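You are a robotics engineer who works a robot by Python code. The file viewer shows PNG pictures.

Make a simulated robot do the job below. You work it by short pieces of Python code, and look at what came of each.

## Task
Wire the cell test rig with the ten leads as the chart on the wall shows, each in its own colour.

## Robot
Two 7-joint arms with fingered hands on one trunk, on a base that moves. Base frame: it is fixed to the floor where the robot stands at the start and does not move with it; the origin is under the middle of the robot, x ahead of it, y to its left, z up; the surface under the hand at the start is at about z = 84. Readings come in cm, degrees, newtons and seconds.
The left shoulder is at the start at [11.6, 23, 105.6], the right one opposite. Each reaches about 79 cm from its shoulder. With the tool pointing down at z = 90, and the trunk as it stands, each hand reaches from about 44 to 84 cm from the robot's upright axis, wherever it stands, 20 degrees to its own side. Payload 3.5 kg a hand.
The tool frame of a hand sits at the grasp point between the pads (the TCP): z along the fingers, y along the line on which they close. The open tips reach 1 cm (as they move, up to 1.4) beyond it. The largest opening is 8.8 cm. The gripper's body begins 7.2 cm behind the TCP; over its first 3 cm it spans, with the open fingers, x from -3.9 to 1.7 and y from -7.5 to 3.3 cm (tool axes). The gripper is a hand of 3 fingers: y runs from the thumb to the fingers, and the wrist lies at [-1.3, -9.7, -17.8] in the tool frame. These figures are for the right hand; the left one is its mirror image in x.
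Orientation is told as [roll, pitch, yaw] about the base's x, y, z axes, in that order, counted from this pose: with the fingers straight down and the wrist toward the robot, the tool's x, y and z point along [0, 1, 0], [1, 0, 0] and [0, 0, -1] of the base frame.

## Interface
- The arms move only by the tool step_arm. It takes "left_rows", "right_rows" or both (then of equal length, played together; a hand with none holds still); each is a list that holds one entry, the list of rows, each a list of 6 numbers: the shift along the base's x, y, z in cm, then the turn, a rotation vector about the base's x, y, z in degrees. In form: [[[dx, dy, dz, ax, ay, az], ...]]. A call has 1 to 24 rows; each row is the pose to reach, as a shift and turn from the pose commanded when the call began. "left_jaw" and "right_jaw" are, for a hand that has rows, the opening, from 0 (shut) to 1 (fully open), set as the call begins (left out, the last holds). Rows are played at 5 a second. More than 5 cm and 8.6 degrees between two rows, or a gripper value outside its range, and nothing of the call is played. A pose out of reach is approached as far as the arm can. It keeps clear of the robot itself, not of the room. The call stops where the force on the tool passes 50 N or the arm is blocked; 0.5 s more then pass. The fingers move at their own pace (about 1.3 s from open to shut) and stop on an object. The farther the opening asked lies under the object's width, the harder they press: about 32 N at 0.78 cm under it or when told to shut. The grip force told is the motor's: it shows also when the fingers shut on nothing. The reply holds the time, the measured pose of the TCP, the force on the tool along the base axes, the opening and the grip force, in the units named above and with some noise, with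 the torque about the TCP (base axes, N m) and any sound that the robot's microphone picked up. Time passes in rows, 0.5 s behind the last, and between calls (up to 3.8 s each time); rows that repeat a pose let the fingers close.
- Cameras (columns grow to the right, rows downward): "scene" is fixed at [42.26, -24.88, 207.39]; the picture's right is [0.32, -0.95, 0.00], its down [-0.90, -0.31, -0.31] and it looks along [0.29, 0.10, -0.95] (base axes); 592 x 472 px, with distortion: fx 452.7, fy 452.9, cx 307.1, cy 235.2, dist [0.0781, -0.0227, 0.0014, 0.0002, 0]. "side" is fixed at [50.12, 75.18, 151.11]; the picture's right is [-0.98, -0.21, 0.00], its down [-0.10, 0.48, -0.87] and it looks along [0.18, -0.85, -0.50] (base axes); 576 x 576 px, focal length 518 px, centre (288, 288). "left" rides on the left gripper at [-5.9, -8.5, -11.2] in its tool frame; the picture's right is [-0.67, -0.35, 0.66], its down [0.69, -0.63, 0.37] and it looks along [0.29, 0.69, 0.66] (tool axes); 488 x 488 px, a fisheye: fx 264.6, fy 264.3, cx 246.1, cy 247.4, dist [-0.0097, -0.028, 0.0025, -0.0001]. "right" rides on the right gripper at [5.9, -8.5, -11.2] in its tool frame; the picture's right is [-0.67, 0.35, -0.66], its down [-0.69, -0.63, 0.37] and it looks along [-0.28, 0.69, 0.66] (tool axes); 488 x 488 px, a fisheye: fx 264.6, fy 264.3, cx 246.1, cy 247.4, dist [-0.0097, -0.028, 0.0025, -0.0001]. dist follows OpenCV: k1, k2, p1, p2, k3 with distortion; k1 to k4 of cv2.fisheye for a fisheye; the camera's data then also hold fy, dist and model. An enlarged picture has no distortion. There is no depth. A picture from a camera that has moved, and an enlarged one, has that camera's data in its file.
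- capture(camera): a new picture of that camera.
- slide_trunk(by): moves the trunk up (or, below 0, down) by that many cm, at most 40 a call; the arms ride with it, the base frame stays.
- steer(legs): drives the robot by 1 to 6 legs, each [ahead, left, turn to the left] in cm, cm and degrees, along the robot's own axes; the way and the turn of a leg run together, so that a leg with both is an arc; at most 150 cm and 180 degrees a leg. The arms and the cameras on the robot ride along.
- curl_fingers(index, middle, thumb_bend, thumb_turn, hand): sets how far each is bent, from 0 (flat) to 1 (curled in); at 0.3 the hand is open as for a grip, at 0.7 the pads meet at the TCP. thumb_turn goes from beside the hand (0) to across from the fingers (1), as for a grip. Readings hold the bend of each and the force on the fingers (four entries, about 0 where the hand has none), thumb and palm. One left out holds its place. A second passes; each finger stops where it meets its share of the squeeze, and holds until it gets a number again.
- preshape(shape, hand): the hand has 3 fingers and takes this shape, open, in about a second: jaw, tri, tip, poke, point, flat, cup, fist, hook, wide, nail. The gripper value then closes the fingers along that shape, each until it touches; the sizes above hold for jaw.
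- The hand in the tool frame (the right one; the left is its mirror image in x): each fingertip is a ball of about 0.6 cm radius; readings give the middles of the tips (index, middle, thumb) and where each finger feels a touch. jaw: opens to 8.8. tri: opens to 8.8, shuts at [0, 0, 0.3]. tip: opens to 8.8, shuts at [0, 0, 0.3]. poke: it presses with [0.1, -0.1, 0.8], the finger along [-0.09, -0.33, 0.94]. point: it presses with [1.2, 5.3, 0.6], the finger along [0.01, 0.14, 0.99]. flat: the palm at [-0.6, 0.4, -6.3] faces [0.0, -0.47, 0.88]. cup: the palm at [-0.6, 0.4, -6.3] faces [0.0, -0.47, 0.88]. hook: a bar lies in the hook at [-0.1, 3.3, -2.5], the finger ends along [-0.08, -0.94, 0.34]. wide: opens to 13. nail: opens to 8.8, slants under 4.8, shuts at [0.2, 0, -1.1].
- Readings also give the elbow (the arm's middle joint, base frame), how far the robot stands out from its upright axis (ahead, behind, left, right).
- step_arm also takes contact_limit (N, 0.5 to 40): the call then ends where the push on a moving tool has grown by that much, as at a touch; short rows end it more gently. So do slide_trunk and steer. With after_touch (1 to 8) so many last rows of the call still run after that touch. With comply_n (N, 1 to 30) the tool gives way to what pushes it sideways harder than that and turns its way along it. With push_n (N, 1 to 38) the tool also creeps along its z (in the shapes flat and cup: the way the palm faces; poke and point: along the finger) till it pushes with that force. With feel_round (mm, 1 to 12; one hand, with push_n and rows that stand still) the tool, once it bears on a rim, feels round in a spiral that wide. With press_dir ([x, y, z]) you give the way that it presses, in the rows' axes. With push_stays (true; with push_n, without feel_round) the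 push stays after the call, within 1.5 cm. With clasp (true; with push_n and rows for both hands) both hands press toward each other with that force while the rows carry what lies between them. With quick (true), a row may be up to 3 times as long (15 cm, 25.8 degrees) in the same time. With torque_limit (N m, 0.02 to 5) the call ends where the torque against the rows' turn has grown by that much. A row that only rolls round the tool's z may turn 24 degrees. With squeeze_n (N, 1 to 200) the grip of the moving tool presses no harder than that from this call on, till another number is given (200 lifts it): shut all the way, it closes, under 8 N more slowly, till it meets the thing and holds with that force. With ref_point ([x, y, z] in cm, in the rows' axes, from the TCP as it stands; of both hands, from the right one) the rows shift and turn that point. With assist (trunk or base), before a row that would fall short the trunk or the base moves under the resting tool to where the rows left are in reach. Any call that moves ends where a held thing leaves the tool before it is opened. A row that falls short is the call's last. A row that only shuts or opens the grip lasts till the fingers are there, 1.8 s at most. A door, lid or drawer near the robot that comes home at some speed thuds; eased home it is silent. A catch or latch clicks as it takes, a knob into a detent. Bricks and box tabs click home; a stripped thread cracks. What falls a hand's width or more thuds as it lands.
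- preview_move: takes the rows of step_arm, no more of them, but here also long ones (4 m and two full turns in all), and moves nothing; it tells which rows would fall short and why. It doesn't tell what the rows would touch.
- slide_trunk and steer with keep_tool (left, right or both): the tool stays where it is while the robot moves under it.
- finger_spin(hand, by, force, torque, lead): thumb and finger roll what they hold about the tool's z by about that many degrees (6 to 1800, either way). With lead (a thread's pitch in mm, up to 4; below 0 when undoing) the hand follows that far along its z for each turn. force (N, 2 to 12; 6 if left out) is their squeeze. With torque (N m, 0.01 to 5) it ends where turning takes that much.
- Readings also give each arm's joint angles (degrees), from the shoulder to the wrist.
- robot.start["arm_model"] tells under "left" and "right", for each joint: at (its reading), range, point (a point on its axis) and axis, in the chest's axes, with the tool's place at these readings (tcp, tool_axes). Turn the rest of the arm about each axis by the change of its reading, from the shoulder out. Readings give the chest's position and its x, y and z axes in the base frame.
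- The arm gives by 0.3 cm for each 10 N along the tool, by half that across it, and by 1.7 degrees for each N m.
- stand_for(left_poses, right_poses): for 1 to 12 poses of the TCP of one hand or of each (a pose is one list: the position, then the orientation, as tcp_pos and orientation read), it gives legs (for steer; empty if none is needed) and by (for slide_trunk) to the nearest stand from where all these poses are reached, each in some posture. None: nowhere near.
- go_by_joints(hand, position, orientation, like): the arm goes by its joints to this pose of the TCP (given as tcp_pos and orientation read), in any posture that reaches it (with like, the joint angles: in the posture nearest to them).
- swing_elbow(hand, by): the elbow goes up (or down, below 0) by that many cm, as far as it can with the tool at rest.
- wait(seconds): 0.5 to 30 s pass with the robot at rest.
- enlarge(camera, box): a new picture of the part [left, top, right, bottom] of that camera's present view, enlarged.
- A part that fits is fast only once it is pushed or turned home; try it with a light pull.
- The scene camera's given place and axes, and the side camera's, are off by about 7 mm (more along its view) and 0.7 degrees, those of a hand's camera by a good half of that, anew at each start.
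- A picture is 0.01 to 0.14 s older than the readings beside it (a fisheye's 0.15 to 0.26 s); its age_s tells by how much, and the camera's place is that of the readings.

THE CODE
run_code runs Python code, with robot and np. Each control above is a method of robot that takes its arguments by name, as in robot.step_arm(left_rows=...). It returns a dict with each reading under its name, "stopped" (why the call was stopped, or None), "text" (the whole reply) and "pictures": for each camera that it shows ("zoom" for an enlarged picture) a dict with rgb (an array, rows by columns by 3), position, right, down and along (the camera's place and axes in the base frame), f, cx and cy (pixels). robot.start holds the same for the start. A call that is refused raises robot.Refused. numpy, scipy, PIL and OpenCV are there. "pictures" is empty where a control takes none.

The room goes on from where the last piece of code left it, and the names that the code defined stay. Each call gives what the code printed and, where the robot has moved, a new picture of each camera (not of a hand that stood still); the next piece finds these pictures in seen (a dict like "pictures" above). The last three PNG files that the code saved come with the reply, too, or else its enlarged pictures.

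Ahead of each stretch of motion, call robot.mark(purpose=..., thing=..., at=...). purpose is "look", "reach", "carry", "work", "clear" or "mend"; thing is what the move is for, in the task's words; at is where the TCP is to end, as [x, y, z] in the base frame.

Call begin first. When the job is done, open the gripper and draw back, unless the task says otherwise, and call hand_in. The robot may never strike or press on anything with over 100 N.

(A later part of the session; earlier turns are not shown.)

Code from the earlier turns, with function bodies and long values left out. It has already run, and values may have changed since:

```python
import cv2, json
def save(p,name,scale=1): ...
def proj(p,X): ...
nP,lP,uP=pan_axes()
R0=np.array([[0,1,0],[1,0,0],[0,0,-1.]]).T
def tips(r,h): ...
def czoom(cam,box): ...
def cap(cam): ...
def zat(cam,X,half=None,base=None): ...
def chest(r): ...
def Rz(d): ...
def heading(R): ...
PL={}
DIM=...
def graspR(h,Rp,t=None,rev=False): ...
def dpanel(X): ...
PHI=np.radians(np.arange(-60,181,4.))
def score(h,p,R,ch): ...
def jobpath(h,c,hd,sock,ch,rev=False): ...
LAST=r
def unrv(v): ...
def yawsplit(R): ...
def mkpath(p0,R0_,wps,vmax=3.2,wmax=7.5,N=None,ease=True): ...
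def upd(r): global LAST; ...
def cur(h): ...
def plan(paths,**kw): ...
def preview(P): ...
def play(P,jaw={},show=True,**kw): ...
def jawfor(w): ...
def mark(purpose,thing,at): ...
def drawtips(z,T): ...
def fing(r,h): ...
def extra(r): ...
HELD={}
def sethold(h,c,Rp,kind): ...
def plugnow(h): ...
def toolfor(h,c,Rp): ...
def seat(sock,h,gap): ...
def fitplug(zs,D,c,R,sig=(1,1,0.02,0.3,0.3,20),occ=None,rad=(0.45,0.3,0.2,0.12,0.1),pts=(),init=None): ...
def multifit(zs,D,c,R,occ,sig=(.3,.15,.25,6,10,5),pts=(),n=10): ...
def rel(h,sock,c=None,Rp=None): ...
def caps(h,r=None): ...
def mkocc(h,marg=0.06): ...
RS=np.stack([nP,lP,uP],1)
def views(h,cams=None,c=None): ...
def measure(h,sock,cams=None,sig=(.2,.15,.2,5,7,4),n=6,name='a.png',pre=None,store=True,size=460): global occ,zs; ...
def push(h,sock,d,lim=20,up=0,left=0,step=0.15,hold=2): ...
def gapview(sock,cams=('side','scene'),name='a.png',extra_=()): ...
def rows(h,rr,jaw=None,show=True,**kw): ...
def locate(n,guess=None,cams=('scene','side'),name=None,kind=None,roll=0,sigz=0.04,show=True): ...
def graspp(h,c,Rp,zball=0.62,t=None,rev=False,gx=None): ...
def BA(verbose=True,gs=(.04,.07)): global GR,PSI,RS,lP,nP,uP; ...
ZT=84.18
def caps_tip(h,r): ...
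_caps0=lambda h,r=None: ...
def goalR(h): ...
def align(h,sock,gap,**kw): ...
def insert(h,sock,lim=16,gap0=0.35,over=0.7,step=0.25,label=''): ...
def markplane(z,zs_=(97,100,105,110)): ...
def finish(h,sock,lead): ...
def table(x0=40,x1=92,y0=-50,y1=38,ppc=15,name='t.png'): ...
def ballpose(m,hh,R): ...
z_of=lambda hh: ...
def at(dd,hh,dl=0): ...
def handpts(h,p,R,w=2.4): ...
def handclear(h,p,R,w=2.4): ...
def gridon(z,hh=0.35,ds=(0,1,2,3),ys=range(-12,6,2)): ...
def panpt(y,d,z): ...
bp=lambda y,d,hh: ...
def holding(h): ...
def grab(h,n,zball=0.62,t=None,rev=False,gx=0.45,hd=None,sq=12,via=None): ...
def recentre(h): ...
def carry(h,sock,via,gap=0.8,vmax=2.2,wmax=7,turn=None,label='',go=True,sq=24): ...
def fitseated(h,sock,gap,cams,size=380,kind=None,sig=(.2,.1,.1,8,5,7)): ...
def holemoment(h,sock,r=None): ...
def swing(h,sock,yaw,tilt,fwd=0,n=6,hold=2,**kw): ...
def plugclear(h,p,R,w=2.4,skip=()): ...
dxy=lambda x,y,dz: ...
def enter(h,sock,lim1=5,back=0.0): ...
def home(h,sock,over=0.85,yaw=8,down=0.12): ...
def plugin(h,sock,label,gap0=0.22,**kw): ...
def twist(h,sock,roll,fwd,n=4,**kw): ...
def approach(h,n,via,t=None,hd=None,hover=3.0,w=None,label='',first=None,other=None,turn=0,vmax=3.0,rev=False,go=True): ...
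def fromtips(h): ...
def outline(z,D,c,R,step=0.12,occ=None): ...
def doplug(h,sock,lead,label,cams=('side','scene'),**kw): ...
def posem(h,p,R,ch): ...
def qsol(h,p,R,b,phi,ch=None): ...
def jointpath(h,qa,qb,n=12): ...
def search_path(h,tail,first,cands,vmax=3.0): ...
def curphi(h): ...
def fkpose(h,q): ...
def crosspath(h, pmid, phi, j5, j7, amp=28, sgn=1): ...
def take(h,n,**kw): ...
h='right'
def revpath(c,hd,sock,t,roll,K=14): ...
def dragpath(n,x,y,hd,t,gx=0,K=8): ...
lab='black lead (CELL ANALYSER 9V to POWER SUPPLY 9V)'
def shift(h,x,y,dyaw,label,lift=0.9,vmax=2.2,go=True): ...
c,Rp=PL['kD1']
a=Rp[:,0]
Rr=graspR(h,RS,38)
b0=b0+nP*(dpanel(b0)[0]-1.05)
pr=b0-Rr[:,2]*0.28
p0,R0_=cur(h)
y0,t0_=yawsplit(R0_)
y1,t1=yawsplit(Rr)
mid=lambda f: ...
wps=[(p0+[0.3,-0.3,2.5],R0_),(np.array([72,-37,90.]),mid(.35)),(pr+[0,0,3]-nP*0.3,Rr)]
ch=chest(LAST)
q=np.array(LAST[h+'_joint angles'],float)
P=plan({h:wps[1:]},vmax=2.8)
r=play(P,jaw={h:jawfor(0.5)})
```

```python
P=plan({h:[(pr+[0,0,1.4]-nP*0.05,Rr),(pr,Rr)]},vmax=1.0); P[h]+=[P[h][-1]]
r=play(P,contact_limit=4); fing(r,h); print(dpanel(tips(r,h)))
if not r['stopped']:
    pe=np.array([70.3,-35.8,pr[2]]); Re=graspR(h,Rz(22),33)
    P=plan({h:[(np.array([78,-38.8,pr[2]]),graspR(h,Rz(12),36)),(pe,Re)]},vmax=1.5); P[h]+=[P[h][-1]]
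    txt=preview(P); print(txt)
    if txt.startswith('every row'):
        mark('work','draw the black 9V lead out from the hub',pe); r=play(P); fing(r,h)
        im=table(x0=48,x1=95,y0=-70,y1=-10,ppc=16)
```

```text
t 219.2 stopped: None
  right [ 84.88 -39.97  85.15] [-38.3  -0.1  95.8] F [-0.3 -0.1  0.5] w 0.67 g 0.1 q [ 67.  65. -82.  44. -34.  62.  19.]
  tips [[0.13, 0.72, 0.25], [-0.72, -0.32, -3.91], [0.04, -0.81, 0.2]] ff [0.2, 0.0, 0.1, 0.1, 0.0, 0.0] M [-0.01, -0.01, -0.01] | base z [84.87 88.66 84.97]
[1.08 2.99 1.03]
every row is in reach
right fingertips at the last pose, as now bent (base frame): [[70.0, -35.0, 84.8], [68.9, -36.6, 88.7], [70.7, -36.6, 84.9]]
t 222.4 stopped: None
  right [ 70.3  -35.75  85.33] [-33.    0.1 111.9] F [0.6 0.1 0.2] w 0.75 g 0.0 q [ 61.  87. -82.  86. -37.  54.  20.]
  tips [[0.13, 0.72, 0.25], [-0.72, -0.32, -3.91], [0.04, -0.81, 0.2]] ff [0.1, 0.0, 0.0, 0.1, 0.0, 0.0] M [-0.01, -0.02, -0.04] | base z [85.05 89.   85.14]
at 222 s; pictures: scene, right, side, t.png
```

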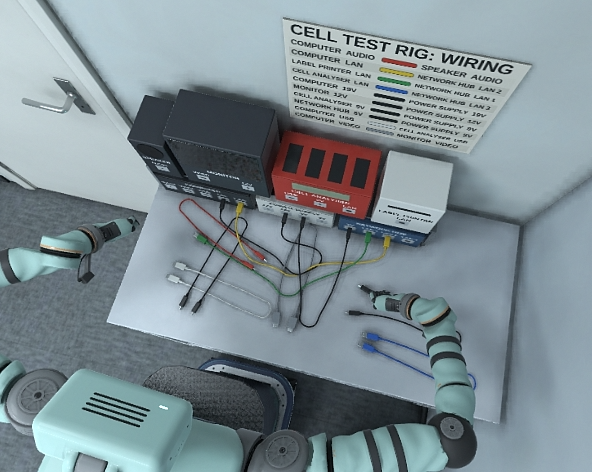

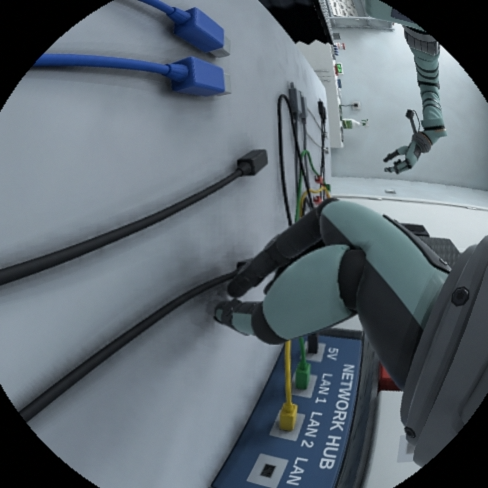

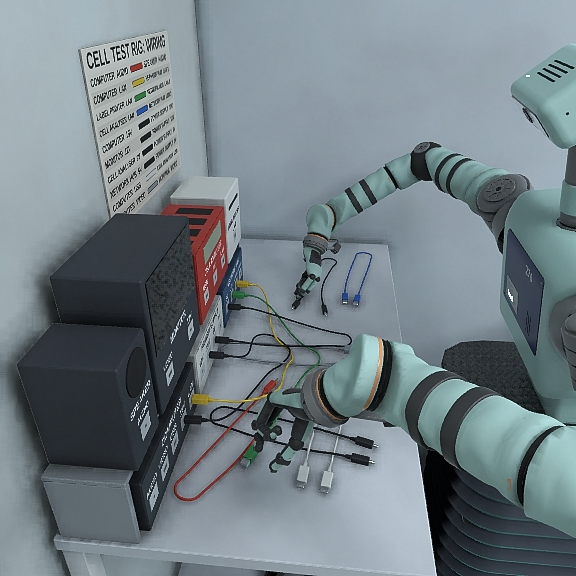

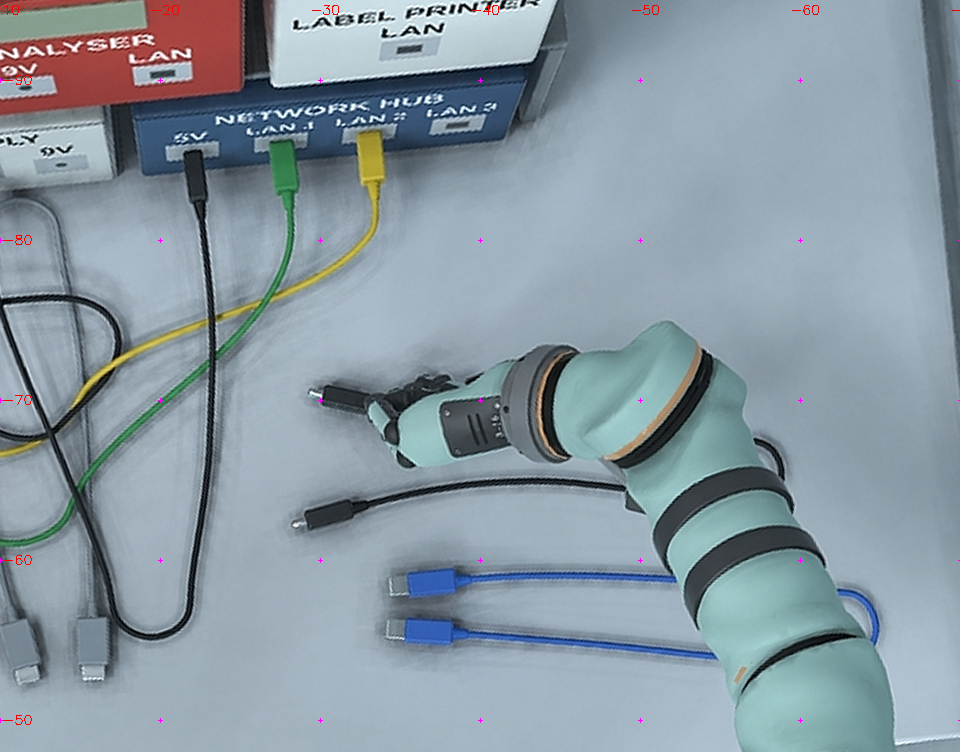

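```python
save(locate('kD1',guess=(70.1,-31.7,80),sigz=0.02),'b.png')
p0,R0_=cur(h)
ok=approach(h,'kD1',via=[(p0+[0,1.8,3.3],0.5)],first=[(p0+[0.1,0,1.6],R0_,0)],label=lab,go=False)
print(jobpath(h,PL['kD1'][0],heading(PL['kD1'][1]),'P_9',chest(LAST)))
```

```text
kD1 [ 69.93 -31.67  84.77] [-1.72 -0.41 77.84] 0.73 d panel [15.18]
12 every row is in reach | clear 3.0 8.1 at grasp 3.0 7.6
every row is in reach
right fingertips at the last pose, as now bent (base frame): [[69.0, -32.0, 84.5], [69.8, -33.6, 88.5], [70.7, -32.3, 84.6]]
{'rA-': (5, 152, 144, array([  92.,   54., -136.,   51., -151., -108., -157.]), array([ 107.,   50., -134.,   79., -145.,  -24., -140.])), 'rB-': (48, 119, 112, array([ 76.,  60., -97.,  51., -72., 114., -36.]), array([ 85.,  58., -95.,  79., -54.,  28.,  81.]))}
at 222 s; pictures: scene, side, b.png
```

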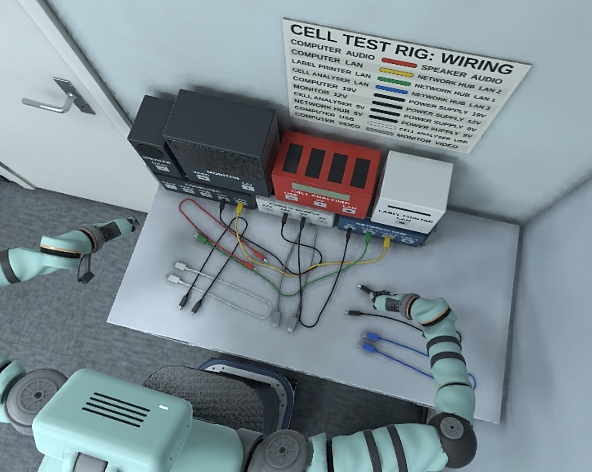

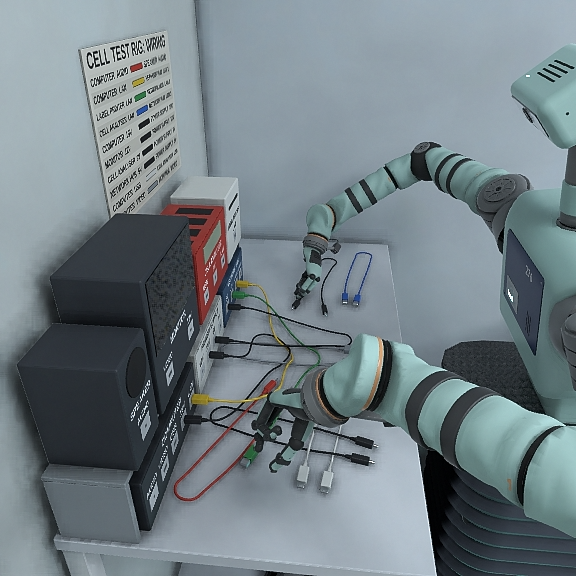

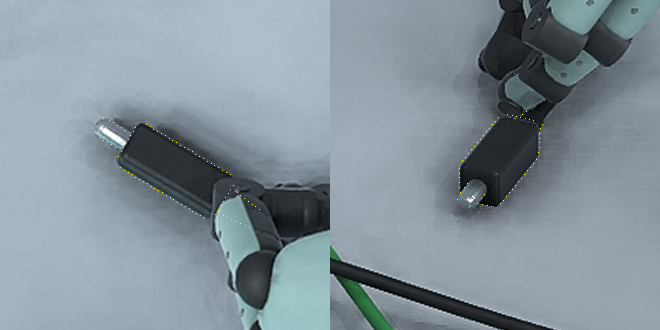

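```python
ok=approach(h,'kD1',via=[(p0+[0,1.8,3.3],0.5)],first=[(p0+[0.2,-0.3,1.8],R0_,0)],label=lab)
save(locate('kD1',sigz=0.02),'b.png')
```

```text
12 every row is in reach | clear 3.0 8.1 at grasp 3.0 7.6
t 225.6 stopped: None
  right [ 69.72 -32.21  87.74] [-30.3  -0.2 167.8] F [-0.6 -0.3 -0.2] w 2.52 g 0.0 q [ 80.  65. -95.  58. -73. 115. -32.]
kD1 [ 69.92 -31.65  84.77] [-1.69 -0.92 80.5 ] 0.66 d panel [15.18]
at 226 s; pictures: scene, right, side, b.png
```

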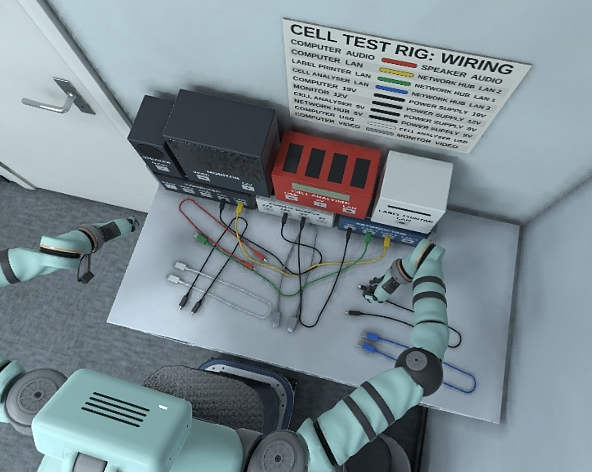

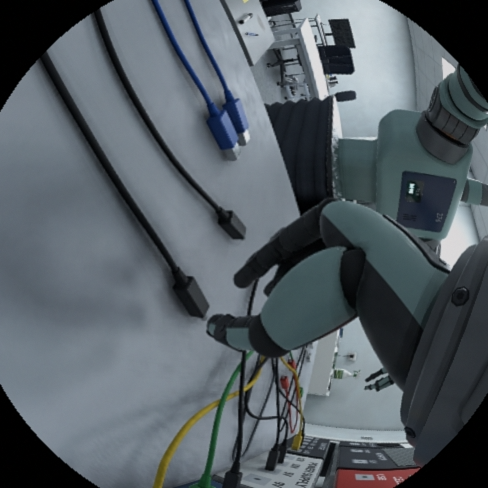

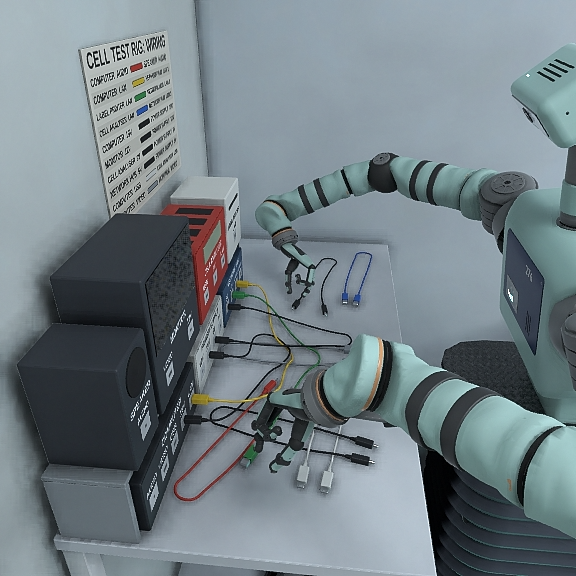

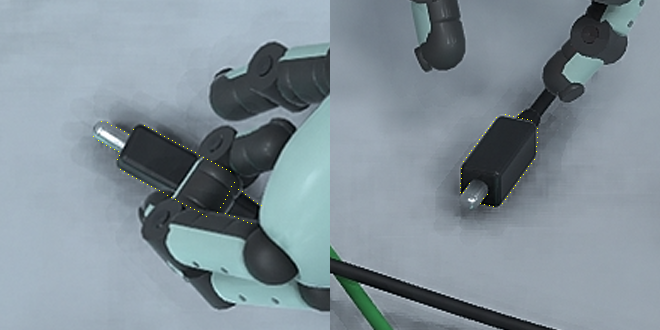

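```python
if take(h,'kD1',zball=0.66):
    if carry(h,'P_9',via=[((70.8,-28,91),0.2),((75.5,-16.5,91.5),0.88)],label=lab):
        fromtips(h); measure(h,'P_9',cams=[h,'side','scene'],size=420,sig=(.3,.15,.2,4,8,5),n=8)
```

```text
t 227.2 stopped: None
  right [ 69.87 -32.29  85.1 ] [-29.9  -0.1 170.5] F [-0.7 -0.2  0.6] w 2.52 g 0.1 q [ 78.  61. -96.  53. -74. 116. -37.]
  tips [[0.03, 1.7, 0.34], [-0.72, -0.32, -3.91], [-0.01, -1.9, 0.21]] ff [0.1, 0.0, 0.1, 0.0, 0.1, 0.0] M [-0.02, -0.01, 0.02] | base z [84.79 88.85 84.92]
  off by [-0.05  0.06 -0.02]
t 228.7 stopped: None
  right [ 69.88 -32.29  85.09] [-29.9  -0.1 170.5] F [-0.1 -0.1 -0.6] w 1.02 g 12.5 q [ 78.  61. -96.  53. -74. 116. -37.]
  tips [[0.12, 1.03, 0.31], [-0.7, -0.32, -4.26], [-0.09, -1.05, 0.14]] ff [10.1, 0.0, 0.0, 0.1, 10.1, 0.0] M [0.02, -0.04, 0.03] | base z [84.76 89.13 85.01]
  holding: True span 2.08 skew x,z [0.21 0.17]
  holding: True span 1.75 skew x,z [0.08 0.13]
18 every row is in reach hand clear 2.6
t 233.2 stopped: None
  right [ 79.57 -14.6   88.68] [-29.8  -3.6  95.6] F [-0.2  0.7 -1. ] w 0.78 g 24.3 q [ 84.  63. -92.  86. -54.  26.  84.]
  tips [[0.1, 0.91, 0.34], [-0.68, -0.25, -4.88], [0.02, -0.84, 0.21]] ff [21.8, 0.1, 0.0, 0.0, 21.8, 0.1] M [0.0, -0.07, 0.03] | base z [88.39 93.23 88.44]
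  holding: True span 1.75 skew x,z [0.08 0.13]
   fits [(np.float64(0.73), [-0.15, 0.01, -0.06, 2.95, -1.6, 0.31]), (np.float64(0.73), [-0.14, 0.01, -0.06, 2.95, -1.66, 0.22]), (np.float64(0.73), [-0.15, 0.01, -0.06, 3.22, -1.66, 0.25])]
  tip to P_9 (in,left,up) [-0.94  0.06  0.21] plug roll/pitch(down+)/yaw [ 2.01 -1.5   0.31]
at 235 s; pictures: scene, right, side, a.png
```

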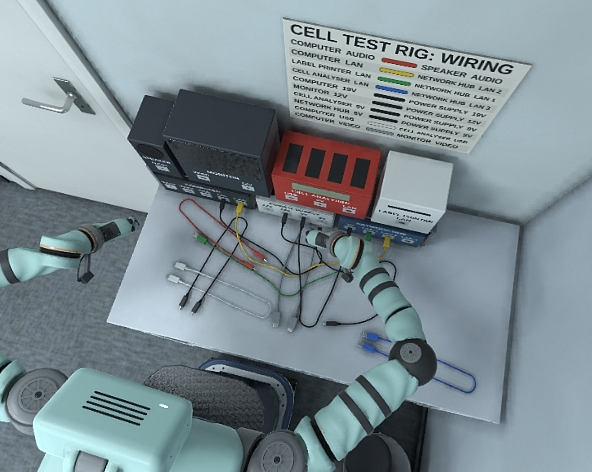

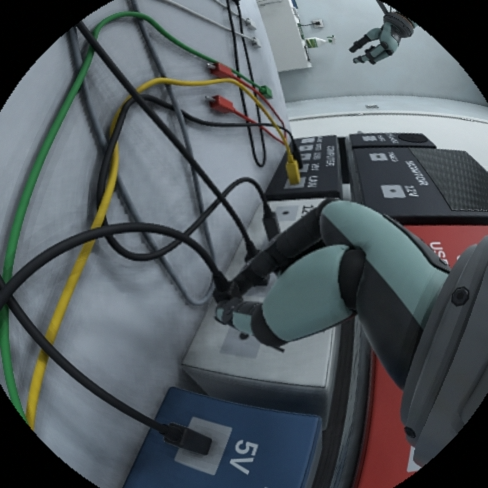

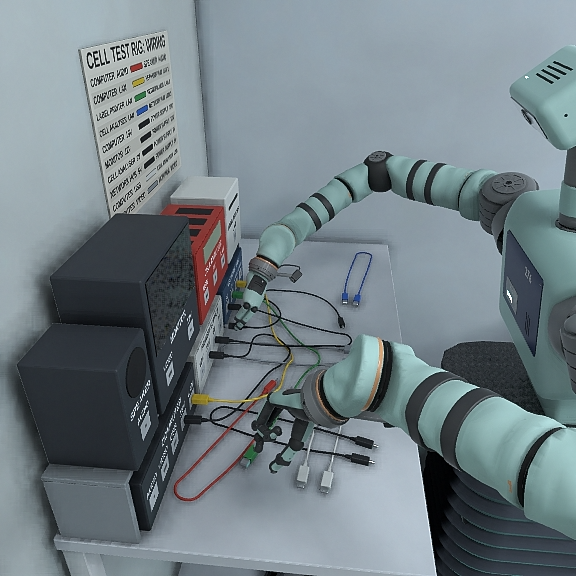

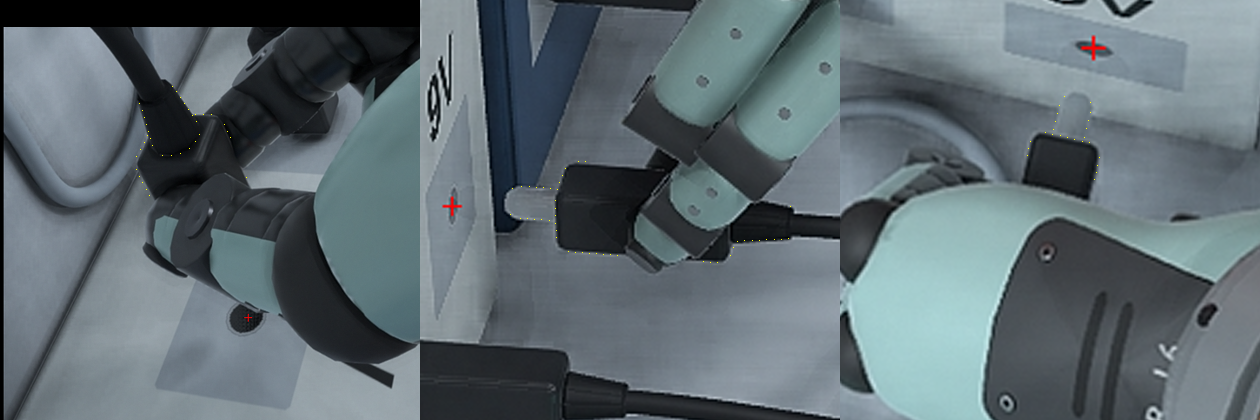

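```python
ok=doplug(h,'P_9','black','black lead into POWER SUPPLY 9V',gap0=0.35)
if ok: im=table(x0=45,x1=92,y0=-68,y1=-5,ppc=15)
else: measure(h,'P_9',cams=[h,'side','scene'],size=420,sig=(.2,.15,.2,4,5,4),n=8,store=False,name='b.png')
```

```text
tip to P_9 (in,left,up) [-0.44 -0.22 -0.05] plug roll/pitch(down+)/yaw [ 1.82 -0.   -0.09]
  tip to P_9 (in,left,up) [0.4  0.25 0.23] plug roll/pitch(down+)/yaw [1.72 0.2  0.02]
  entry F [-4.43  1.95  0.2 ] None
  tip to P_9 (in,left,up) [0.4  0.25 0.23] plug roll/pitch(down+)/yaw [1.72 0.2  0.02]
t 240.6 stopped: None
  right [ 81.99 -14.45  88.54] [-28.1  -3.5 103.3] F [-16.9  -2.    2.5] w 0.77 g 23.9 q [ 81.  56. -85.  70. -51.  45.  63.]
  > heard: snap
  F in panel axes [-17.02  -0.3    2.5 ]
  tips [[0.1, 0.91, 0.34], [-0.69, -0.19, -4.97], [0.48, -0.82, 0.23]] ff [24.0, 0.1, 0.0, 0.1, 24.1, 0.0] M [-0.05, 0.06, 0.1] | base z [88.25 93.23 88.06]
  tip to P_9 (in,left,up) [ 1.43  0.36 -0.02] plug roll/pitch(down+)/yaw [1.92 0.19 8.12]
  moment at hole [-4.53  3.82  8.61]
SNAP
  pull [ 4.69 -0.37  0.8 ] moved [-0.4  -0.08 -0.1 ]
t 243.8 stopped: None
  right [ 81.51 -14.55  88.44] [-28.3  -3.3 103.3] F [ 0.  -0.1 -0.2] w 2.47 g 0.0 q [ 81.  57. -86.  73. -51.  43.  65.]
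at 244 s; pictures: scene, right, side, a.png, t.png
```

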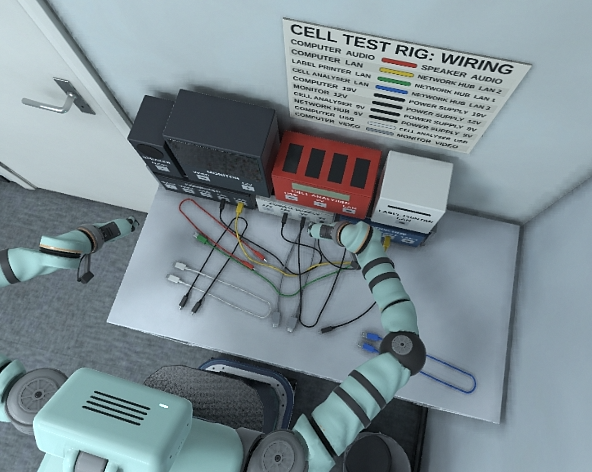

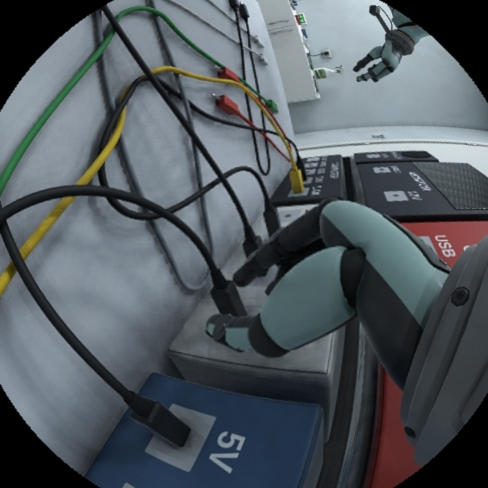

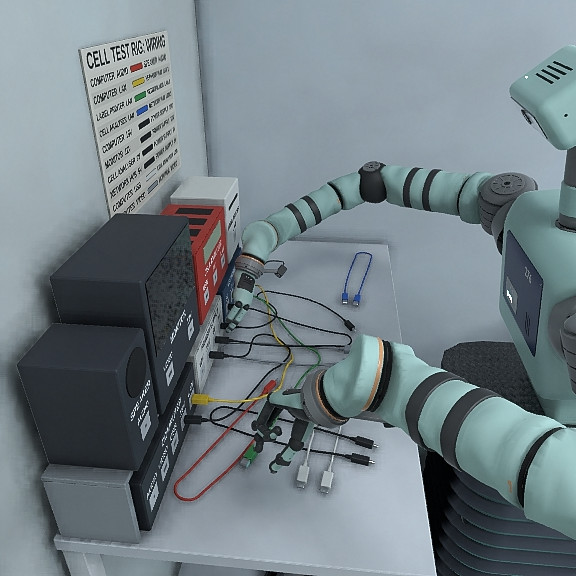

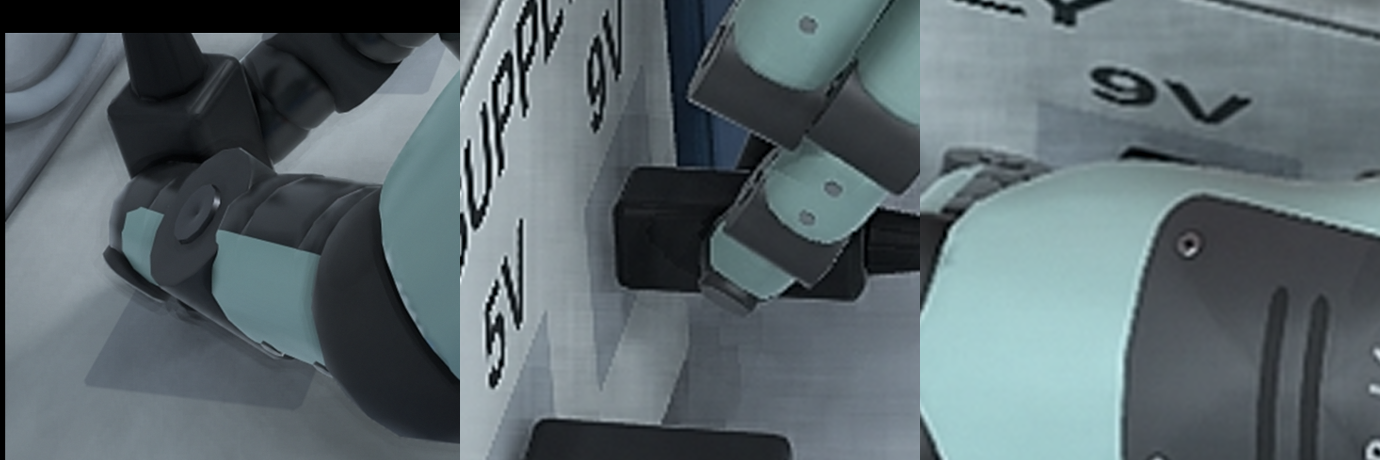

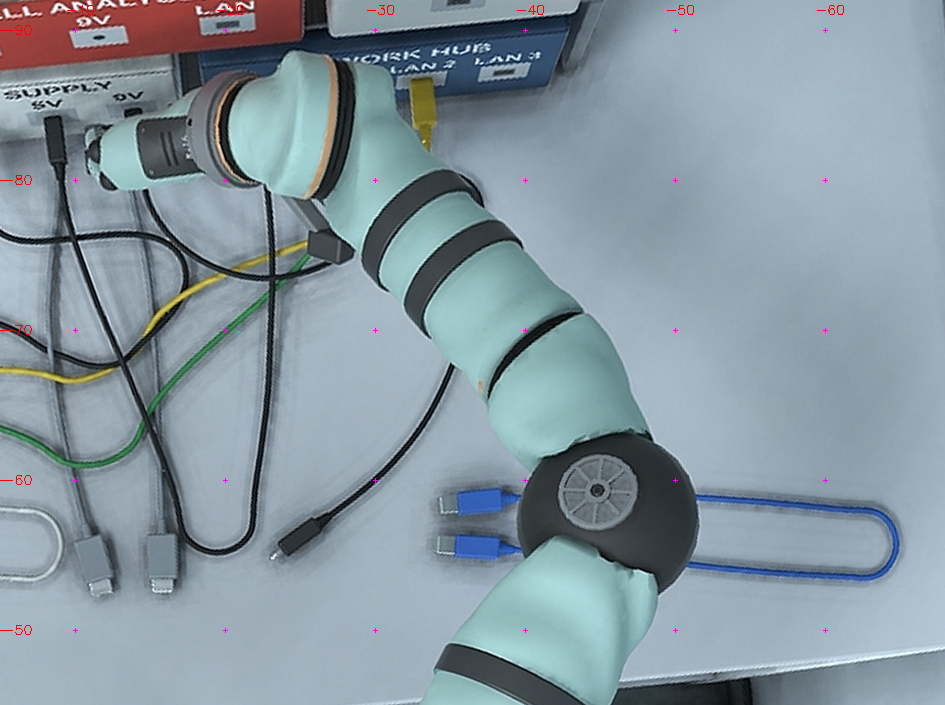

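```python
def plugin(h,sock,label,gap0=0.22,**kw):
    L=DIM[HELD[h]['kind']]['L']; Rg=goalR(h)
    mark('work',label,toolfor(h,seat(sock,h,-L),Rg)[0])
    p1,R1=toolfor(h,seat(sock,h,gap0+0.2),Rg); ps=mkpath(*cur(h),[(p1,R1)],vmax=0.5,wmax=3,ease=False)+[(p1+nP*0.12,R1),(p1+nP*0.2,R1)]
    r=play({h:ps},contact_limit=4,show=False)
    return enter(h,sock,gain=0.6) and home(h,sock,**kw)
def enter(h,sock,lim1=5,back=0.0,gain=1.0):
    L=DIM[HELD[h]['kind']]['L']; e=rel(h,sock); cor_=(-lP*e[1]-uP*e[2])*gain; d1=max(0.45,L-0.52)-e[0]+back; n=int(np.ceil(d1/0.22))
    rr=([-nP*back] if back else [])+[cor_-nP*back]*(2 if back or np.linalg.norm(cor_)>0.08 else 1)+[cor_+nP*(d1*(i+1)/n-back) for i in range(n)]
    r=rows(h,rr,show=False,contact_limit=lim1); F=np.array(r[h+'_wrist_force'])@RS; e=rel(h,sock); print('  entry F',F,r['stopped'])
    if (r['stopped'] and e[0]<0.33) or (F[0]<-3.5 and e[0]<0.3): print('  NOT ENTERED'); fing(r,h); return False
    return True
save(locate('kD2',guess=(56.2,-25.1,131),sigz=0.02),'b.png')
print(jobpath(h,PL['kD2'][0],heading(PL['kD2'][1]),'A_9',chest(LAST)))
approach(h,'kD2',via=[((68,-20,95),0.55)],label=lab,go=False)
```

```text
kD2 [ 56.15 -24.98  84.77] [ -2.93  -0.68 125.64] 0.63 d panel [28.22]
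{'rB-': (48, 112, 112, array([ 79.,  65., -94.,  93., -97., 115., -41.]), array([101.,  64., -97.,  84., -58.,  39.,  90.]))}
20 every row is in reach | clear 3.6 6.7 at grasp 10.2 9.0
every row is in reach
right fingertips at the last pose, as now bent (base frame): [[54.8, -26.4, 84.7], [57.5, -26.5, 89.0], [57.9, -24.4, 84.9]]
at 244 s; pictures: scene, side, b.png
```

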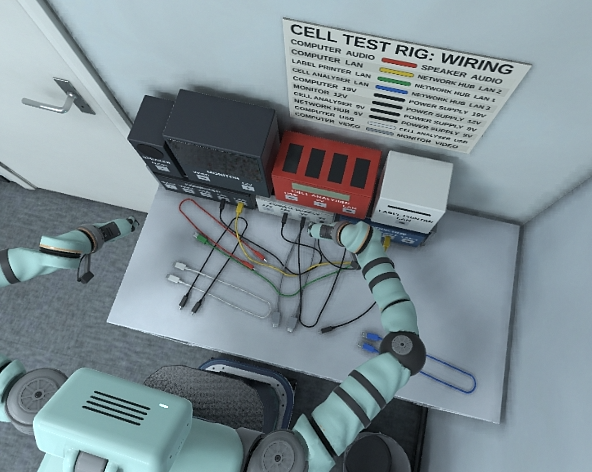

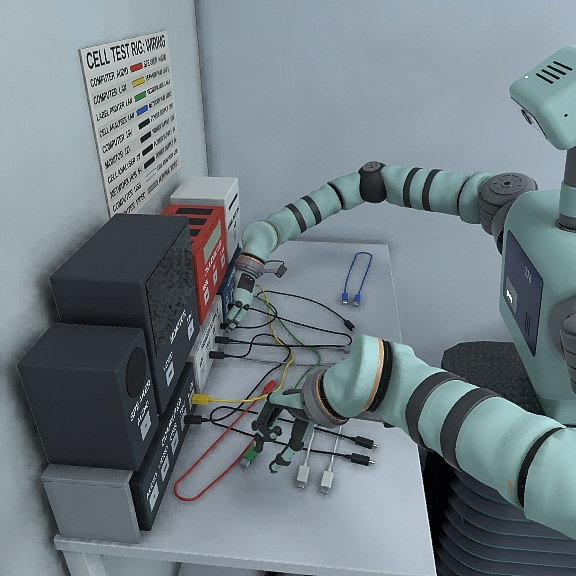

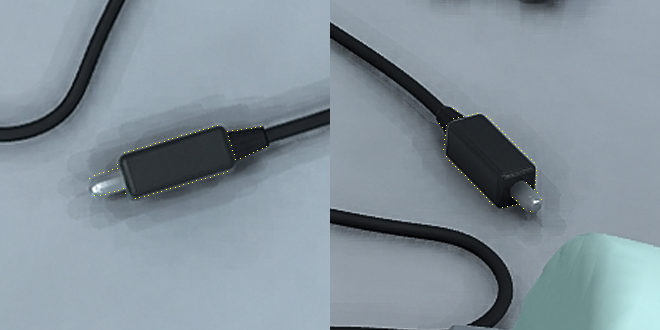

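```python
def pick(h,n,via,label,zball=0.66,**kw):
    if not approach(h,n,via=via,label=label,**kw): return False
    old=PL[n]; save(locate(n,sigz=0.02),'b.png')
    if np.linalg.norm(PL[n][0]-old[0])>0.3 or abs((heading(PL[n][1])-heading(old[1])+180)%360-180)>7: print('MOVED?'); return False
    PL[n]=((old[0]+PL[n][0])/2,PL[n][1])
    return take(h,n,zball=zball,**{k:v for k,v in kw.items() if k in('t','rev')})
if pick(h,'kD2',[((68,-20,95),0.55)],lab):
    if carry(h,'A_9',via=[((58.5,-23.5,92),0.15),((72,-15.3,101.5),0.88)],label=lab):
        fromtips(h); measure(h,'A_9',cams=[h,'side','scene'],size=420,sig=(.3,.15,.2,4,8,5),n=8)
```

```text
20 every row is in reach | clear 3.6 6.7 at grasp 10.2 9.0
t 248.2 stopped: None
  right [ 56.39 -25.45  88.07] [ -30.    -0.3 -144.2] F [ 0.  -1.1 -0.5] w 2.47 g 0.1 q [  89.   67. -102.   98.  -90.  114.  -40.]
kD2 [ 56.14 -24.99  84.76] [ -2.46  -0.57 125.74] 0.55 d panel [28.23]
t 250.0 stopped: None
  right [ 56.36 -25.51  85.06] [ -29.9    0.2 -144.3] F [-0.7  0.  -0.3] w 2.47 g 0.0 q [  86.   65. -102.   96.  -90.  110.  -39.]
  tips [[-0.04, 1.8, 0.3], [-0.67, -0.3, -3.97], [-0.03, -1.87, 0.19]] ff [0.0, 0.0, 0.0, 0.1, 0.1, 0.0] M [-0.03, 0.01, -0.04] | base z [84.81 88.84 84.92]
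  off by [0.13 0.04 0.02]
t 251.7 stopped: None
  right [ 56.44 -25.49  85.14] [ -29.9    0.1 -144.3] F [ 0.5 -0.2  2.8] w 0.5 g 12.3 q [  86.   65. -102.   95.  -90.  110.  -39.]
  tips [[0.24, 0.64, 0.41], [-0.7, -0.3, -4.56], [-0.15, -1.22, 0.19]] ff [14.2, 0.1, 0.1, 0.0, 11.8, 0.0] M [-0.04, -0.02, -0.04] | base z [84.66 89.44 85.05]
  holding: True span 1.86 skew x,z [0.39 0.22]
  holding: True span 1.75 skew x,z [0.11 0.21]
24 every row is in reach hand clear 2.9
t 257.9 stopped: None
  right [ 79.51 -13.8  101.15] [-30.   -5.6  95.9] F [ 0.5 -0.5 -0.1] w 0.21 g 24.3 q [ 97.  69. -91.  91. -57.  36.  92.]
  tips [[0.21, 0.23, 0.18], [-0.74, -0.11, -4.95], [-1.31, -0.73, -0.06]] ff [26.0, 0.0, 0.0, 0.1, 26.0, 0.0] M [-0.02, 0.0, -0.02] | base z [100.91 105.77 101.78]
  holding: False span 0.96 skew x,z [1.52 0.24]
at 258 s; pictures: scene, right, side, b.png
```

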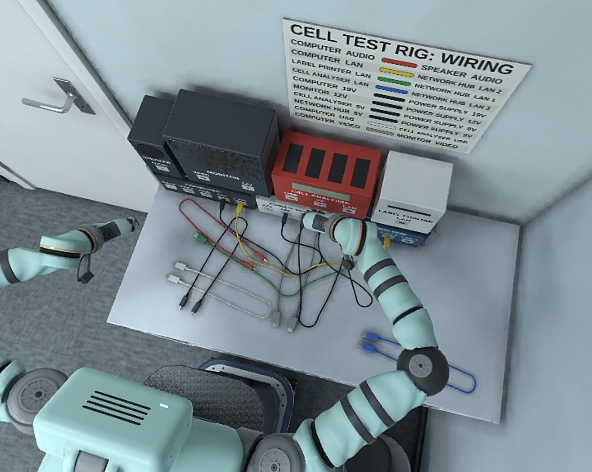

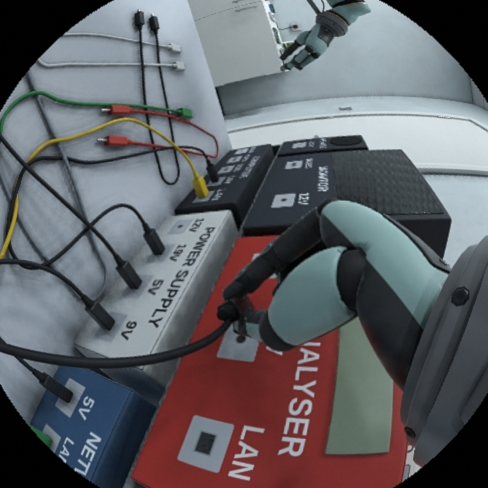

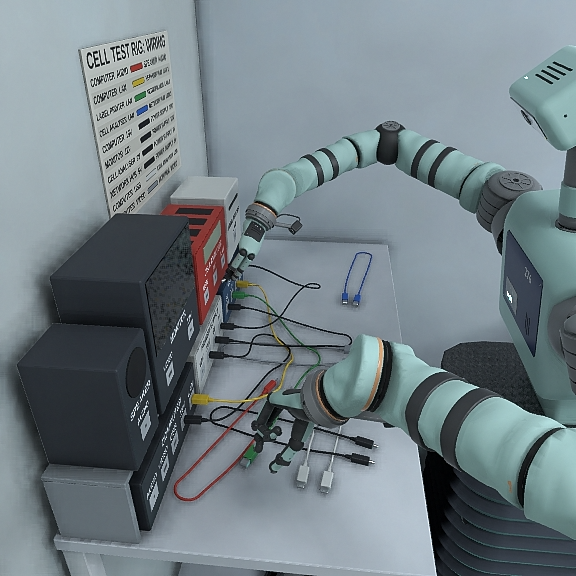

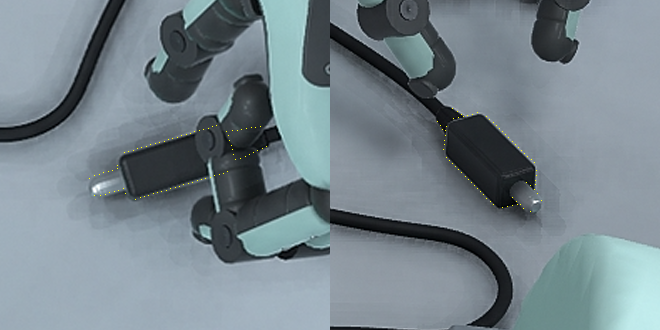

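```python
X=tips(LAST,h)[[0,2]].mean(0); print(tips(LAST,h),dpanel(tips(LAST,h)))
ims=[]
for k in (h,'side','scene','left'):
    z=zat(k,X,half=55 if k==h else None); u,v=proj(z,X)[0]; ppc=z['f']/np.linalg.norm(X-z['position']); s=420/(9*ppc)
    ims.append(cv2.warpAffine(z['rgb'],np.array([[s,0,210-s*u],[0,s,210-s*v]]),(420,420),flags=cv2.INTER_CUBIC))
im=np.vstack([np.hstack(ims[:2]),np.hstack(ims[2:])]); save((255*(im/255.)**0.7).astype(np.uint8),'a.png')
print(LAST['text'])
```

```text
[[ 79.39 -13.56 100.91]
 [ 77.74 -14.55 105.77]
 [ 80.69 -14.48 101.78]] [3.95 5.69 2.75]
clock: 257.9
left_tcp_pos: [61.94, 30.23, 100.67]
left_orientation: [30.2, -0.2, -44.9]
left_wrist_force: [0.6, -0.9, 1.0]
left_mean force: [0.36, 0.14, 0.35]
left_moment: [0.0, -0.01, -0.04]
left_gripper_width: 2.42
left_gripper_force: 0.1
left_shape: tip
left_bend: [0.58, 0.93, 0.59, 1.0]
left_finger forces: [0.0, 0.0, 0.1, 0.0, 0.0, 0.1]
left_fingertips: [[0.0, 1.83, 0.48], [0.81, -0.27, -4.05], [-0.02, -1.77, 0.25]]
left_joint angles: [79.5, 99.1, -73.4, 133.5, 72.3, -50.3, 25.5]
left_elbow: [27.74, 49.81, 122.88]
right_tcp_pos: [79.51, -13.8, 101.15]
right_orientation: [-30.0, -5.6, 95.9]
right_wrist_force: [0.5, -0.5, -0.1]
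right_mean force: [0.03, 0.23, 0.09]
right_moment: [-0.02, 0.0, -0.02]
right_gripper_width: 0.21
right_gripper_force: 24.3
right_shape: tip
right_bend: [0.71, 1.0, 0.66, 1.0]
right_finger forces: [26.0, 0.0, 0.0, 0.1, 26.0, 0.0]
right_fingertips: [[0.21, 0.23, 0.18], [-0.74, -0.11, -4.95], [-1.31, -0.73, -0.06]]
right_touch: [[-0.06, 0.06, 0.25], -, [-1.05, -0.66, 0.01]]
right_joint angles: [96.9, 69.0, -91.1, 91.0, -57.0, 36.2, 92.1]
right_elbow: [51.06, -43.73, 122.06]
right joints allow a turn about the tool's z of: [20.0, -250.0]
trunk travel left (down, up): [-22.7, 22.8]
robot x, y, heading: [17.5, -3.13, 5.7]
stands out: [62.8, 25.3, 59.2, 51.0]
chest position: [19.24, -2.9, 114.83]
chest axes: [[0.9852, 0.0965, -0.1416], [-0.0976, 0.9952, -0.0003], [0.1409, 0.0141, 0.9899]]
at 259 s; pictures: a.png
```

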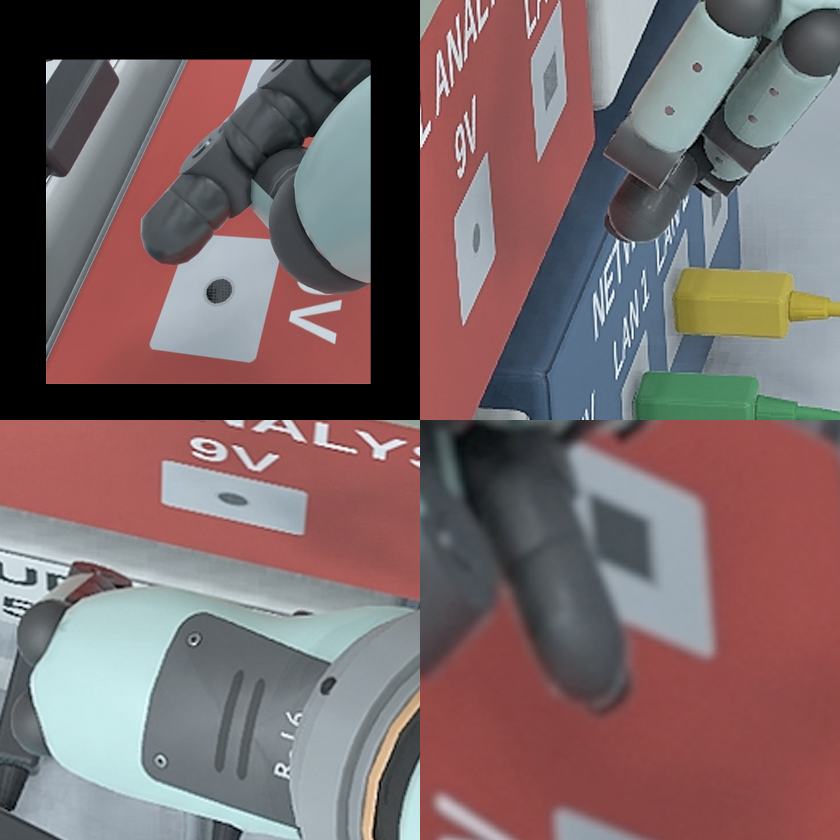

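```python
b=cap('side'); save(cv2.resize(czoom('side',[190,250,370,400])['rgb'],None,fx=1.5,fy=1.5,interpolation=cv2.INTER_CUBIC),'a.png')
z=cap('right'); save(cv2.resize(z['rgb'],None,fx=1.7,fy=1.7,interpolation=cv2.INTER_CUBIC),'b.png')
im=table(x0=48,x1=92,y0=-50,y1=5,ppc=19)
```

```text
at 259 s; pictures: a.png, b.png, t.png
```

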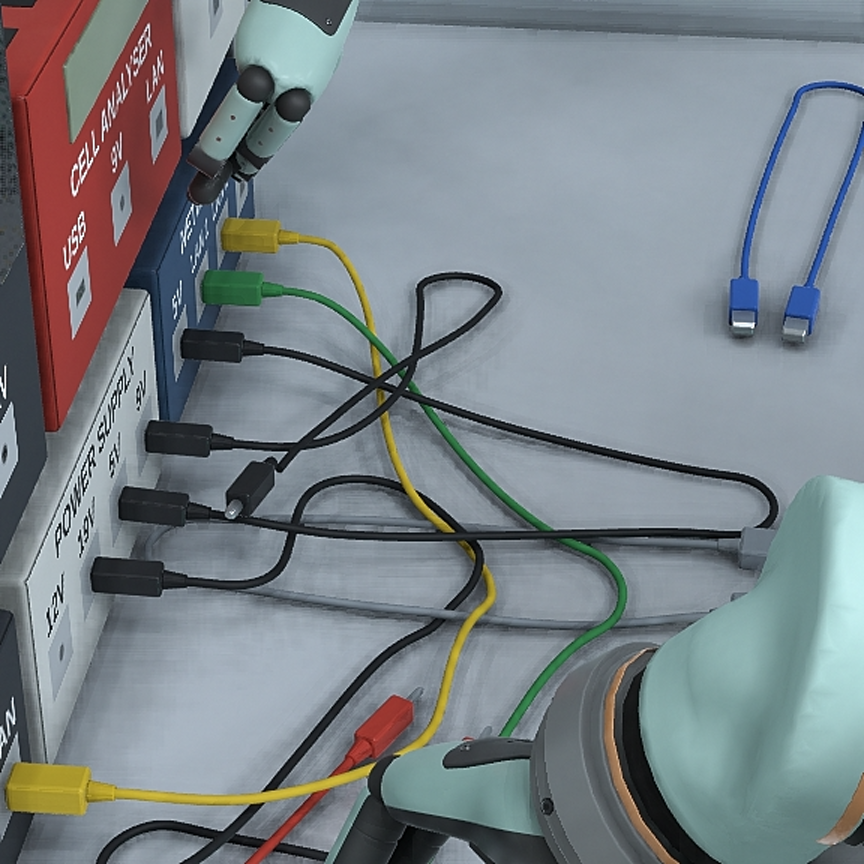

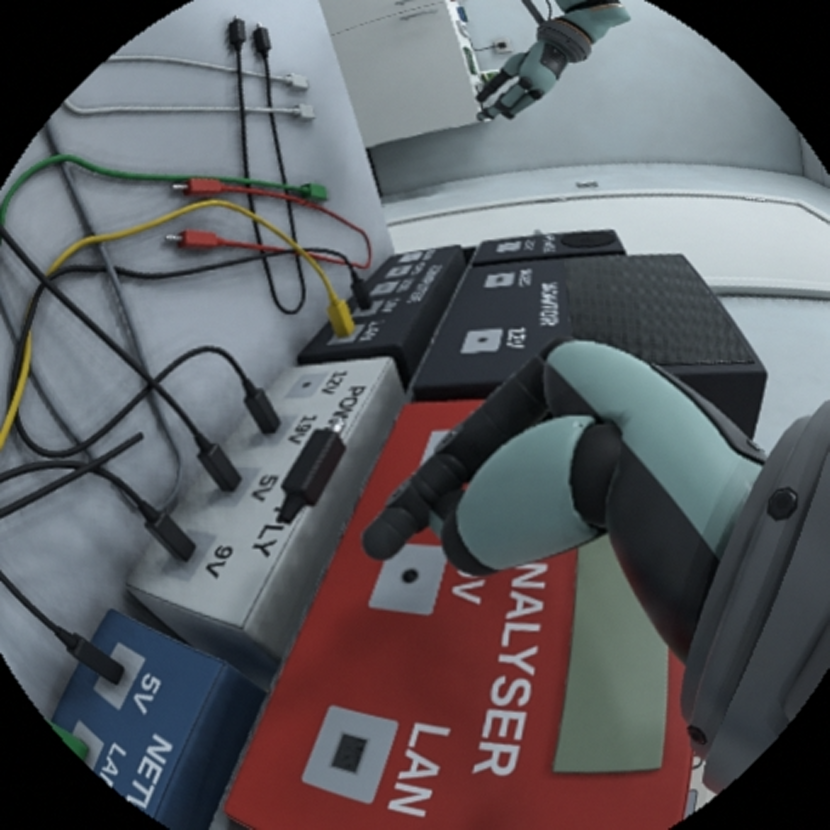

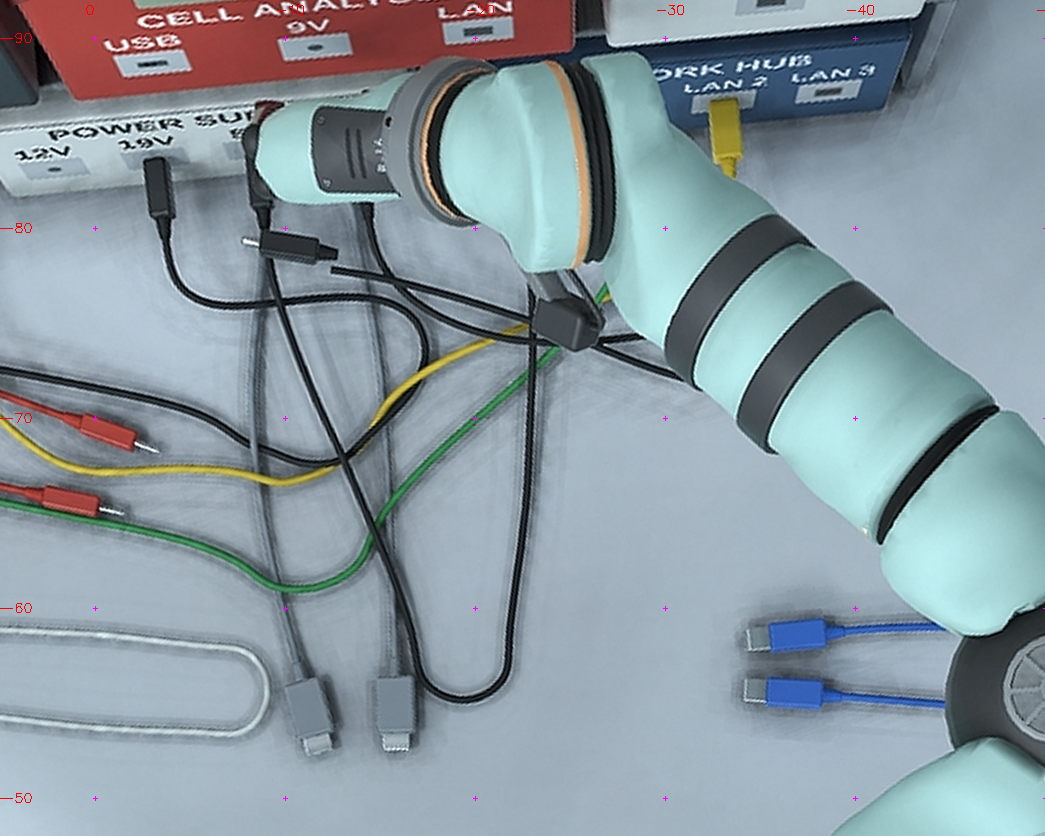

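```python
r=upd(robot.wait(seconds=0.8)); extra(r); fing(r,h)
save(cv2.resize(czoom('side',[190,250,370,400])['rgb'],None,fx=1.5,fy=1.5,interpolation=cv2.INTER_CUBIC),'a.png')
z=cap('right'); save(cv2.resize(z['rgb'],None,fx=1.7,fy=1.7,interpolation=cv2.INTER_CUBIC),'b.png')
im=table(x0=48,x1=92,y0=-50,y1=5,ppc=19)
```

```text
tips [[0.32, -0.71, -0.11], [-0.64, -0.28, -4.05], [-0.45, 0.29, -0.22]] ff [0.0, 0.0, 0.0, 0.0, 0.0, 0.0] M [0.02, 0.02, 0.0] | base z [101.02 104.93 101.59]
at 260 s; pictures: scene, side, a.png, b.png, t.png
```

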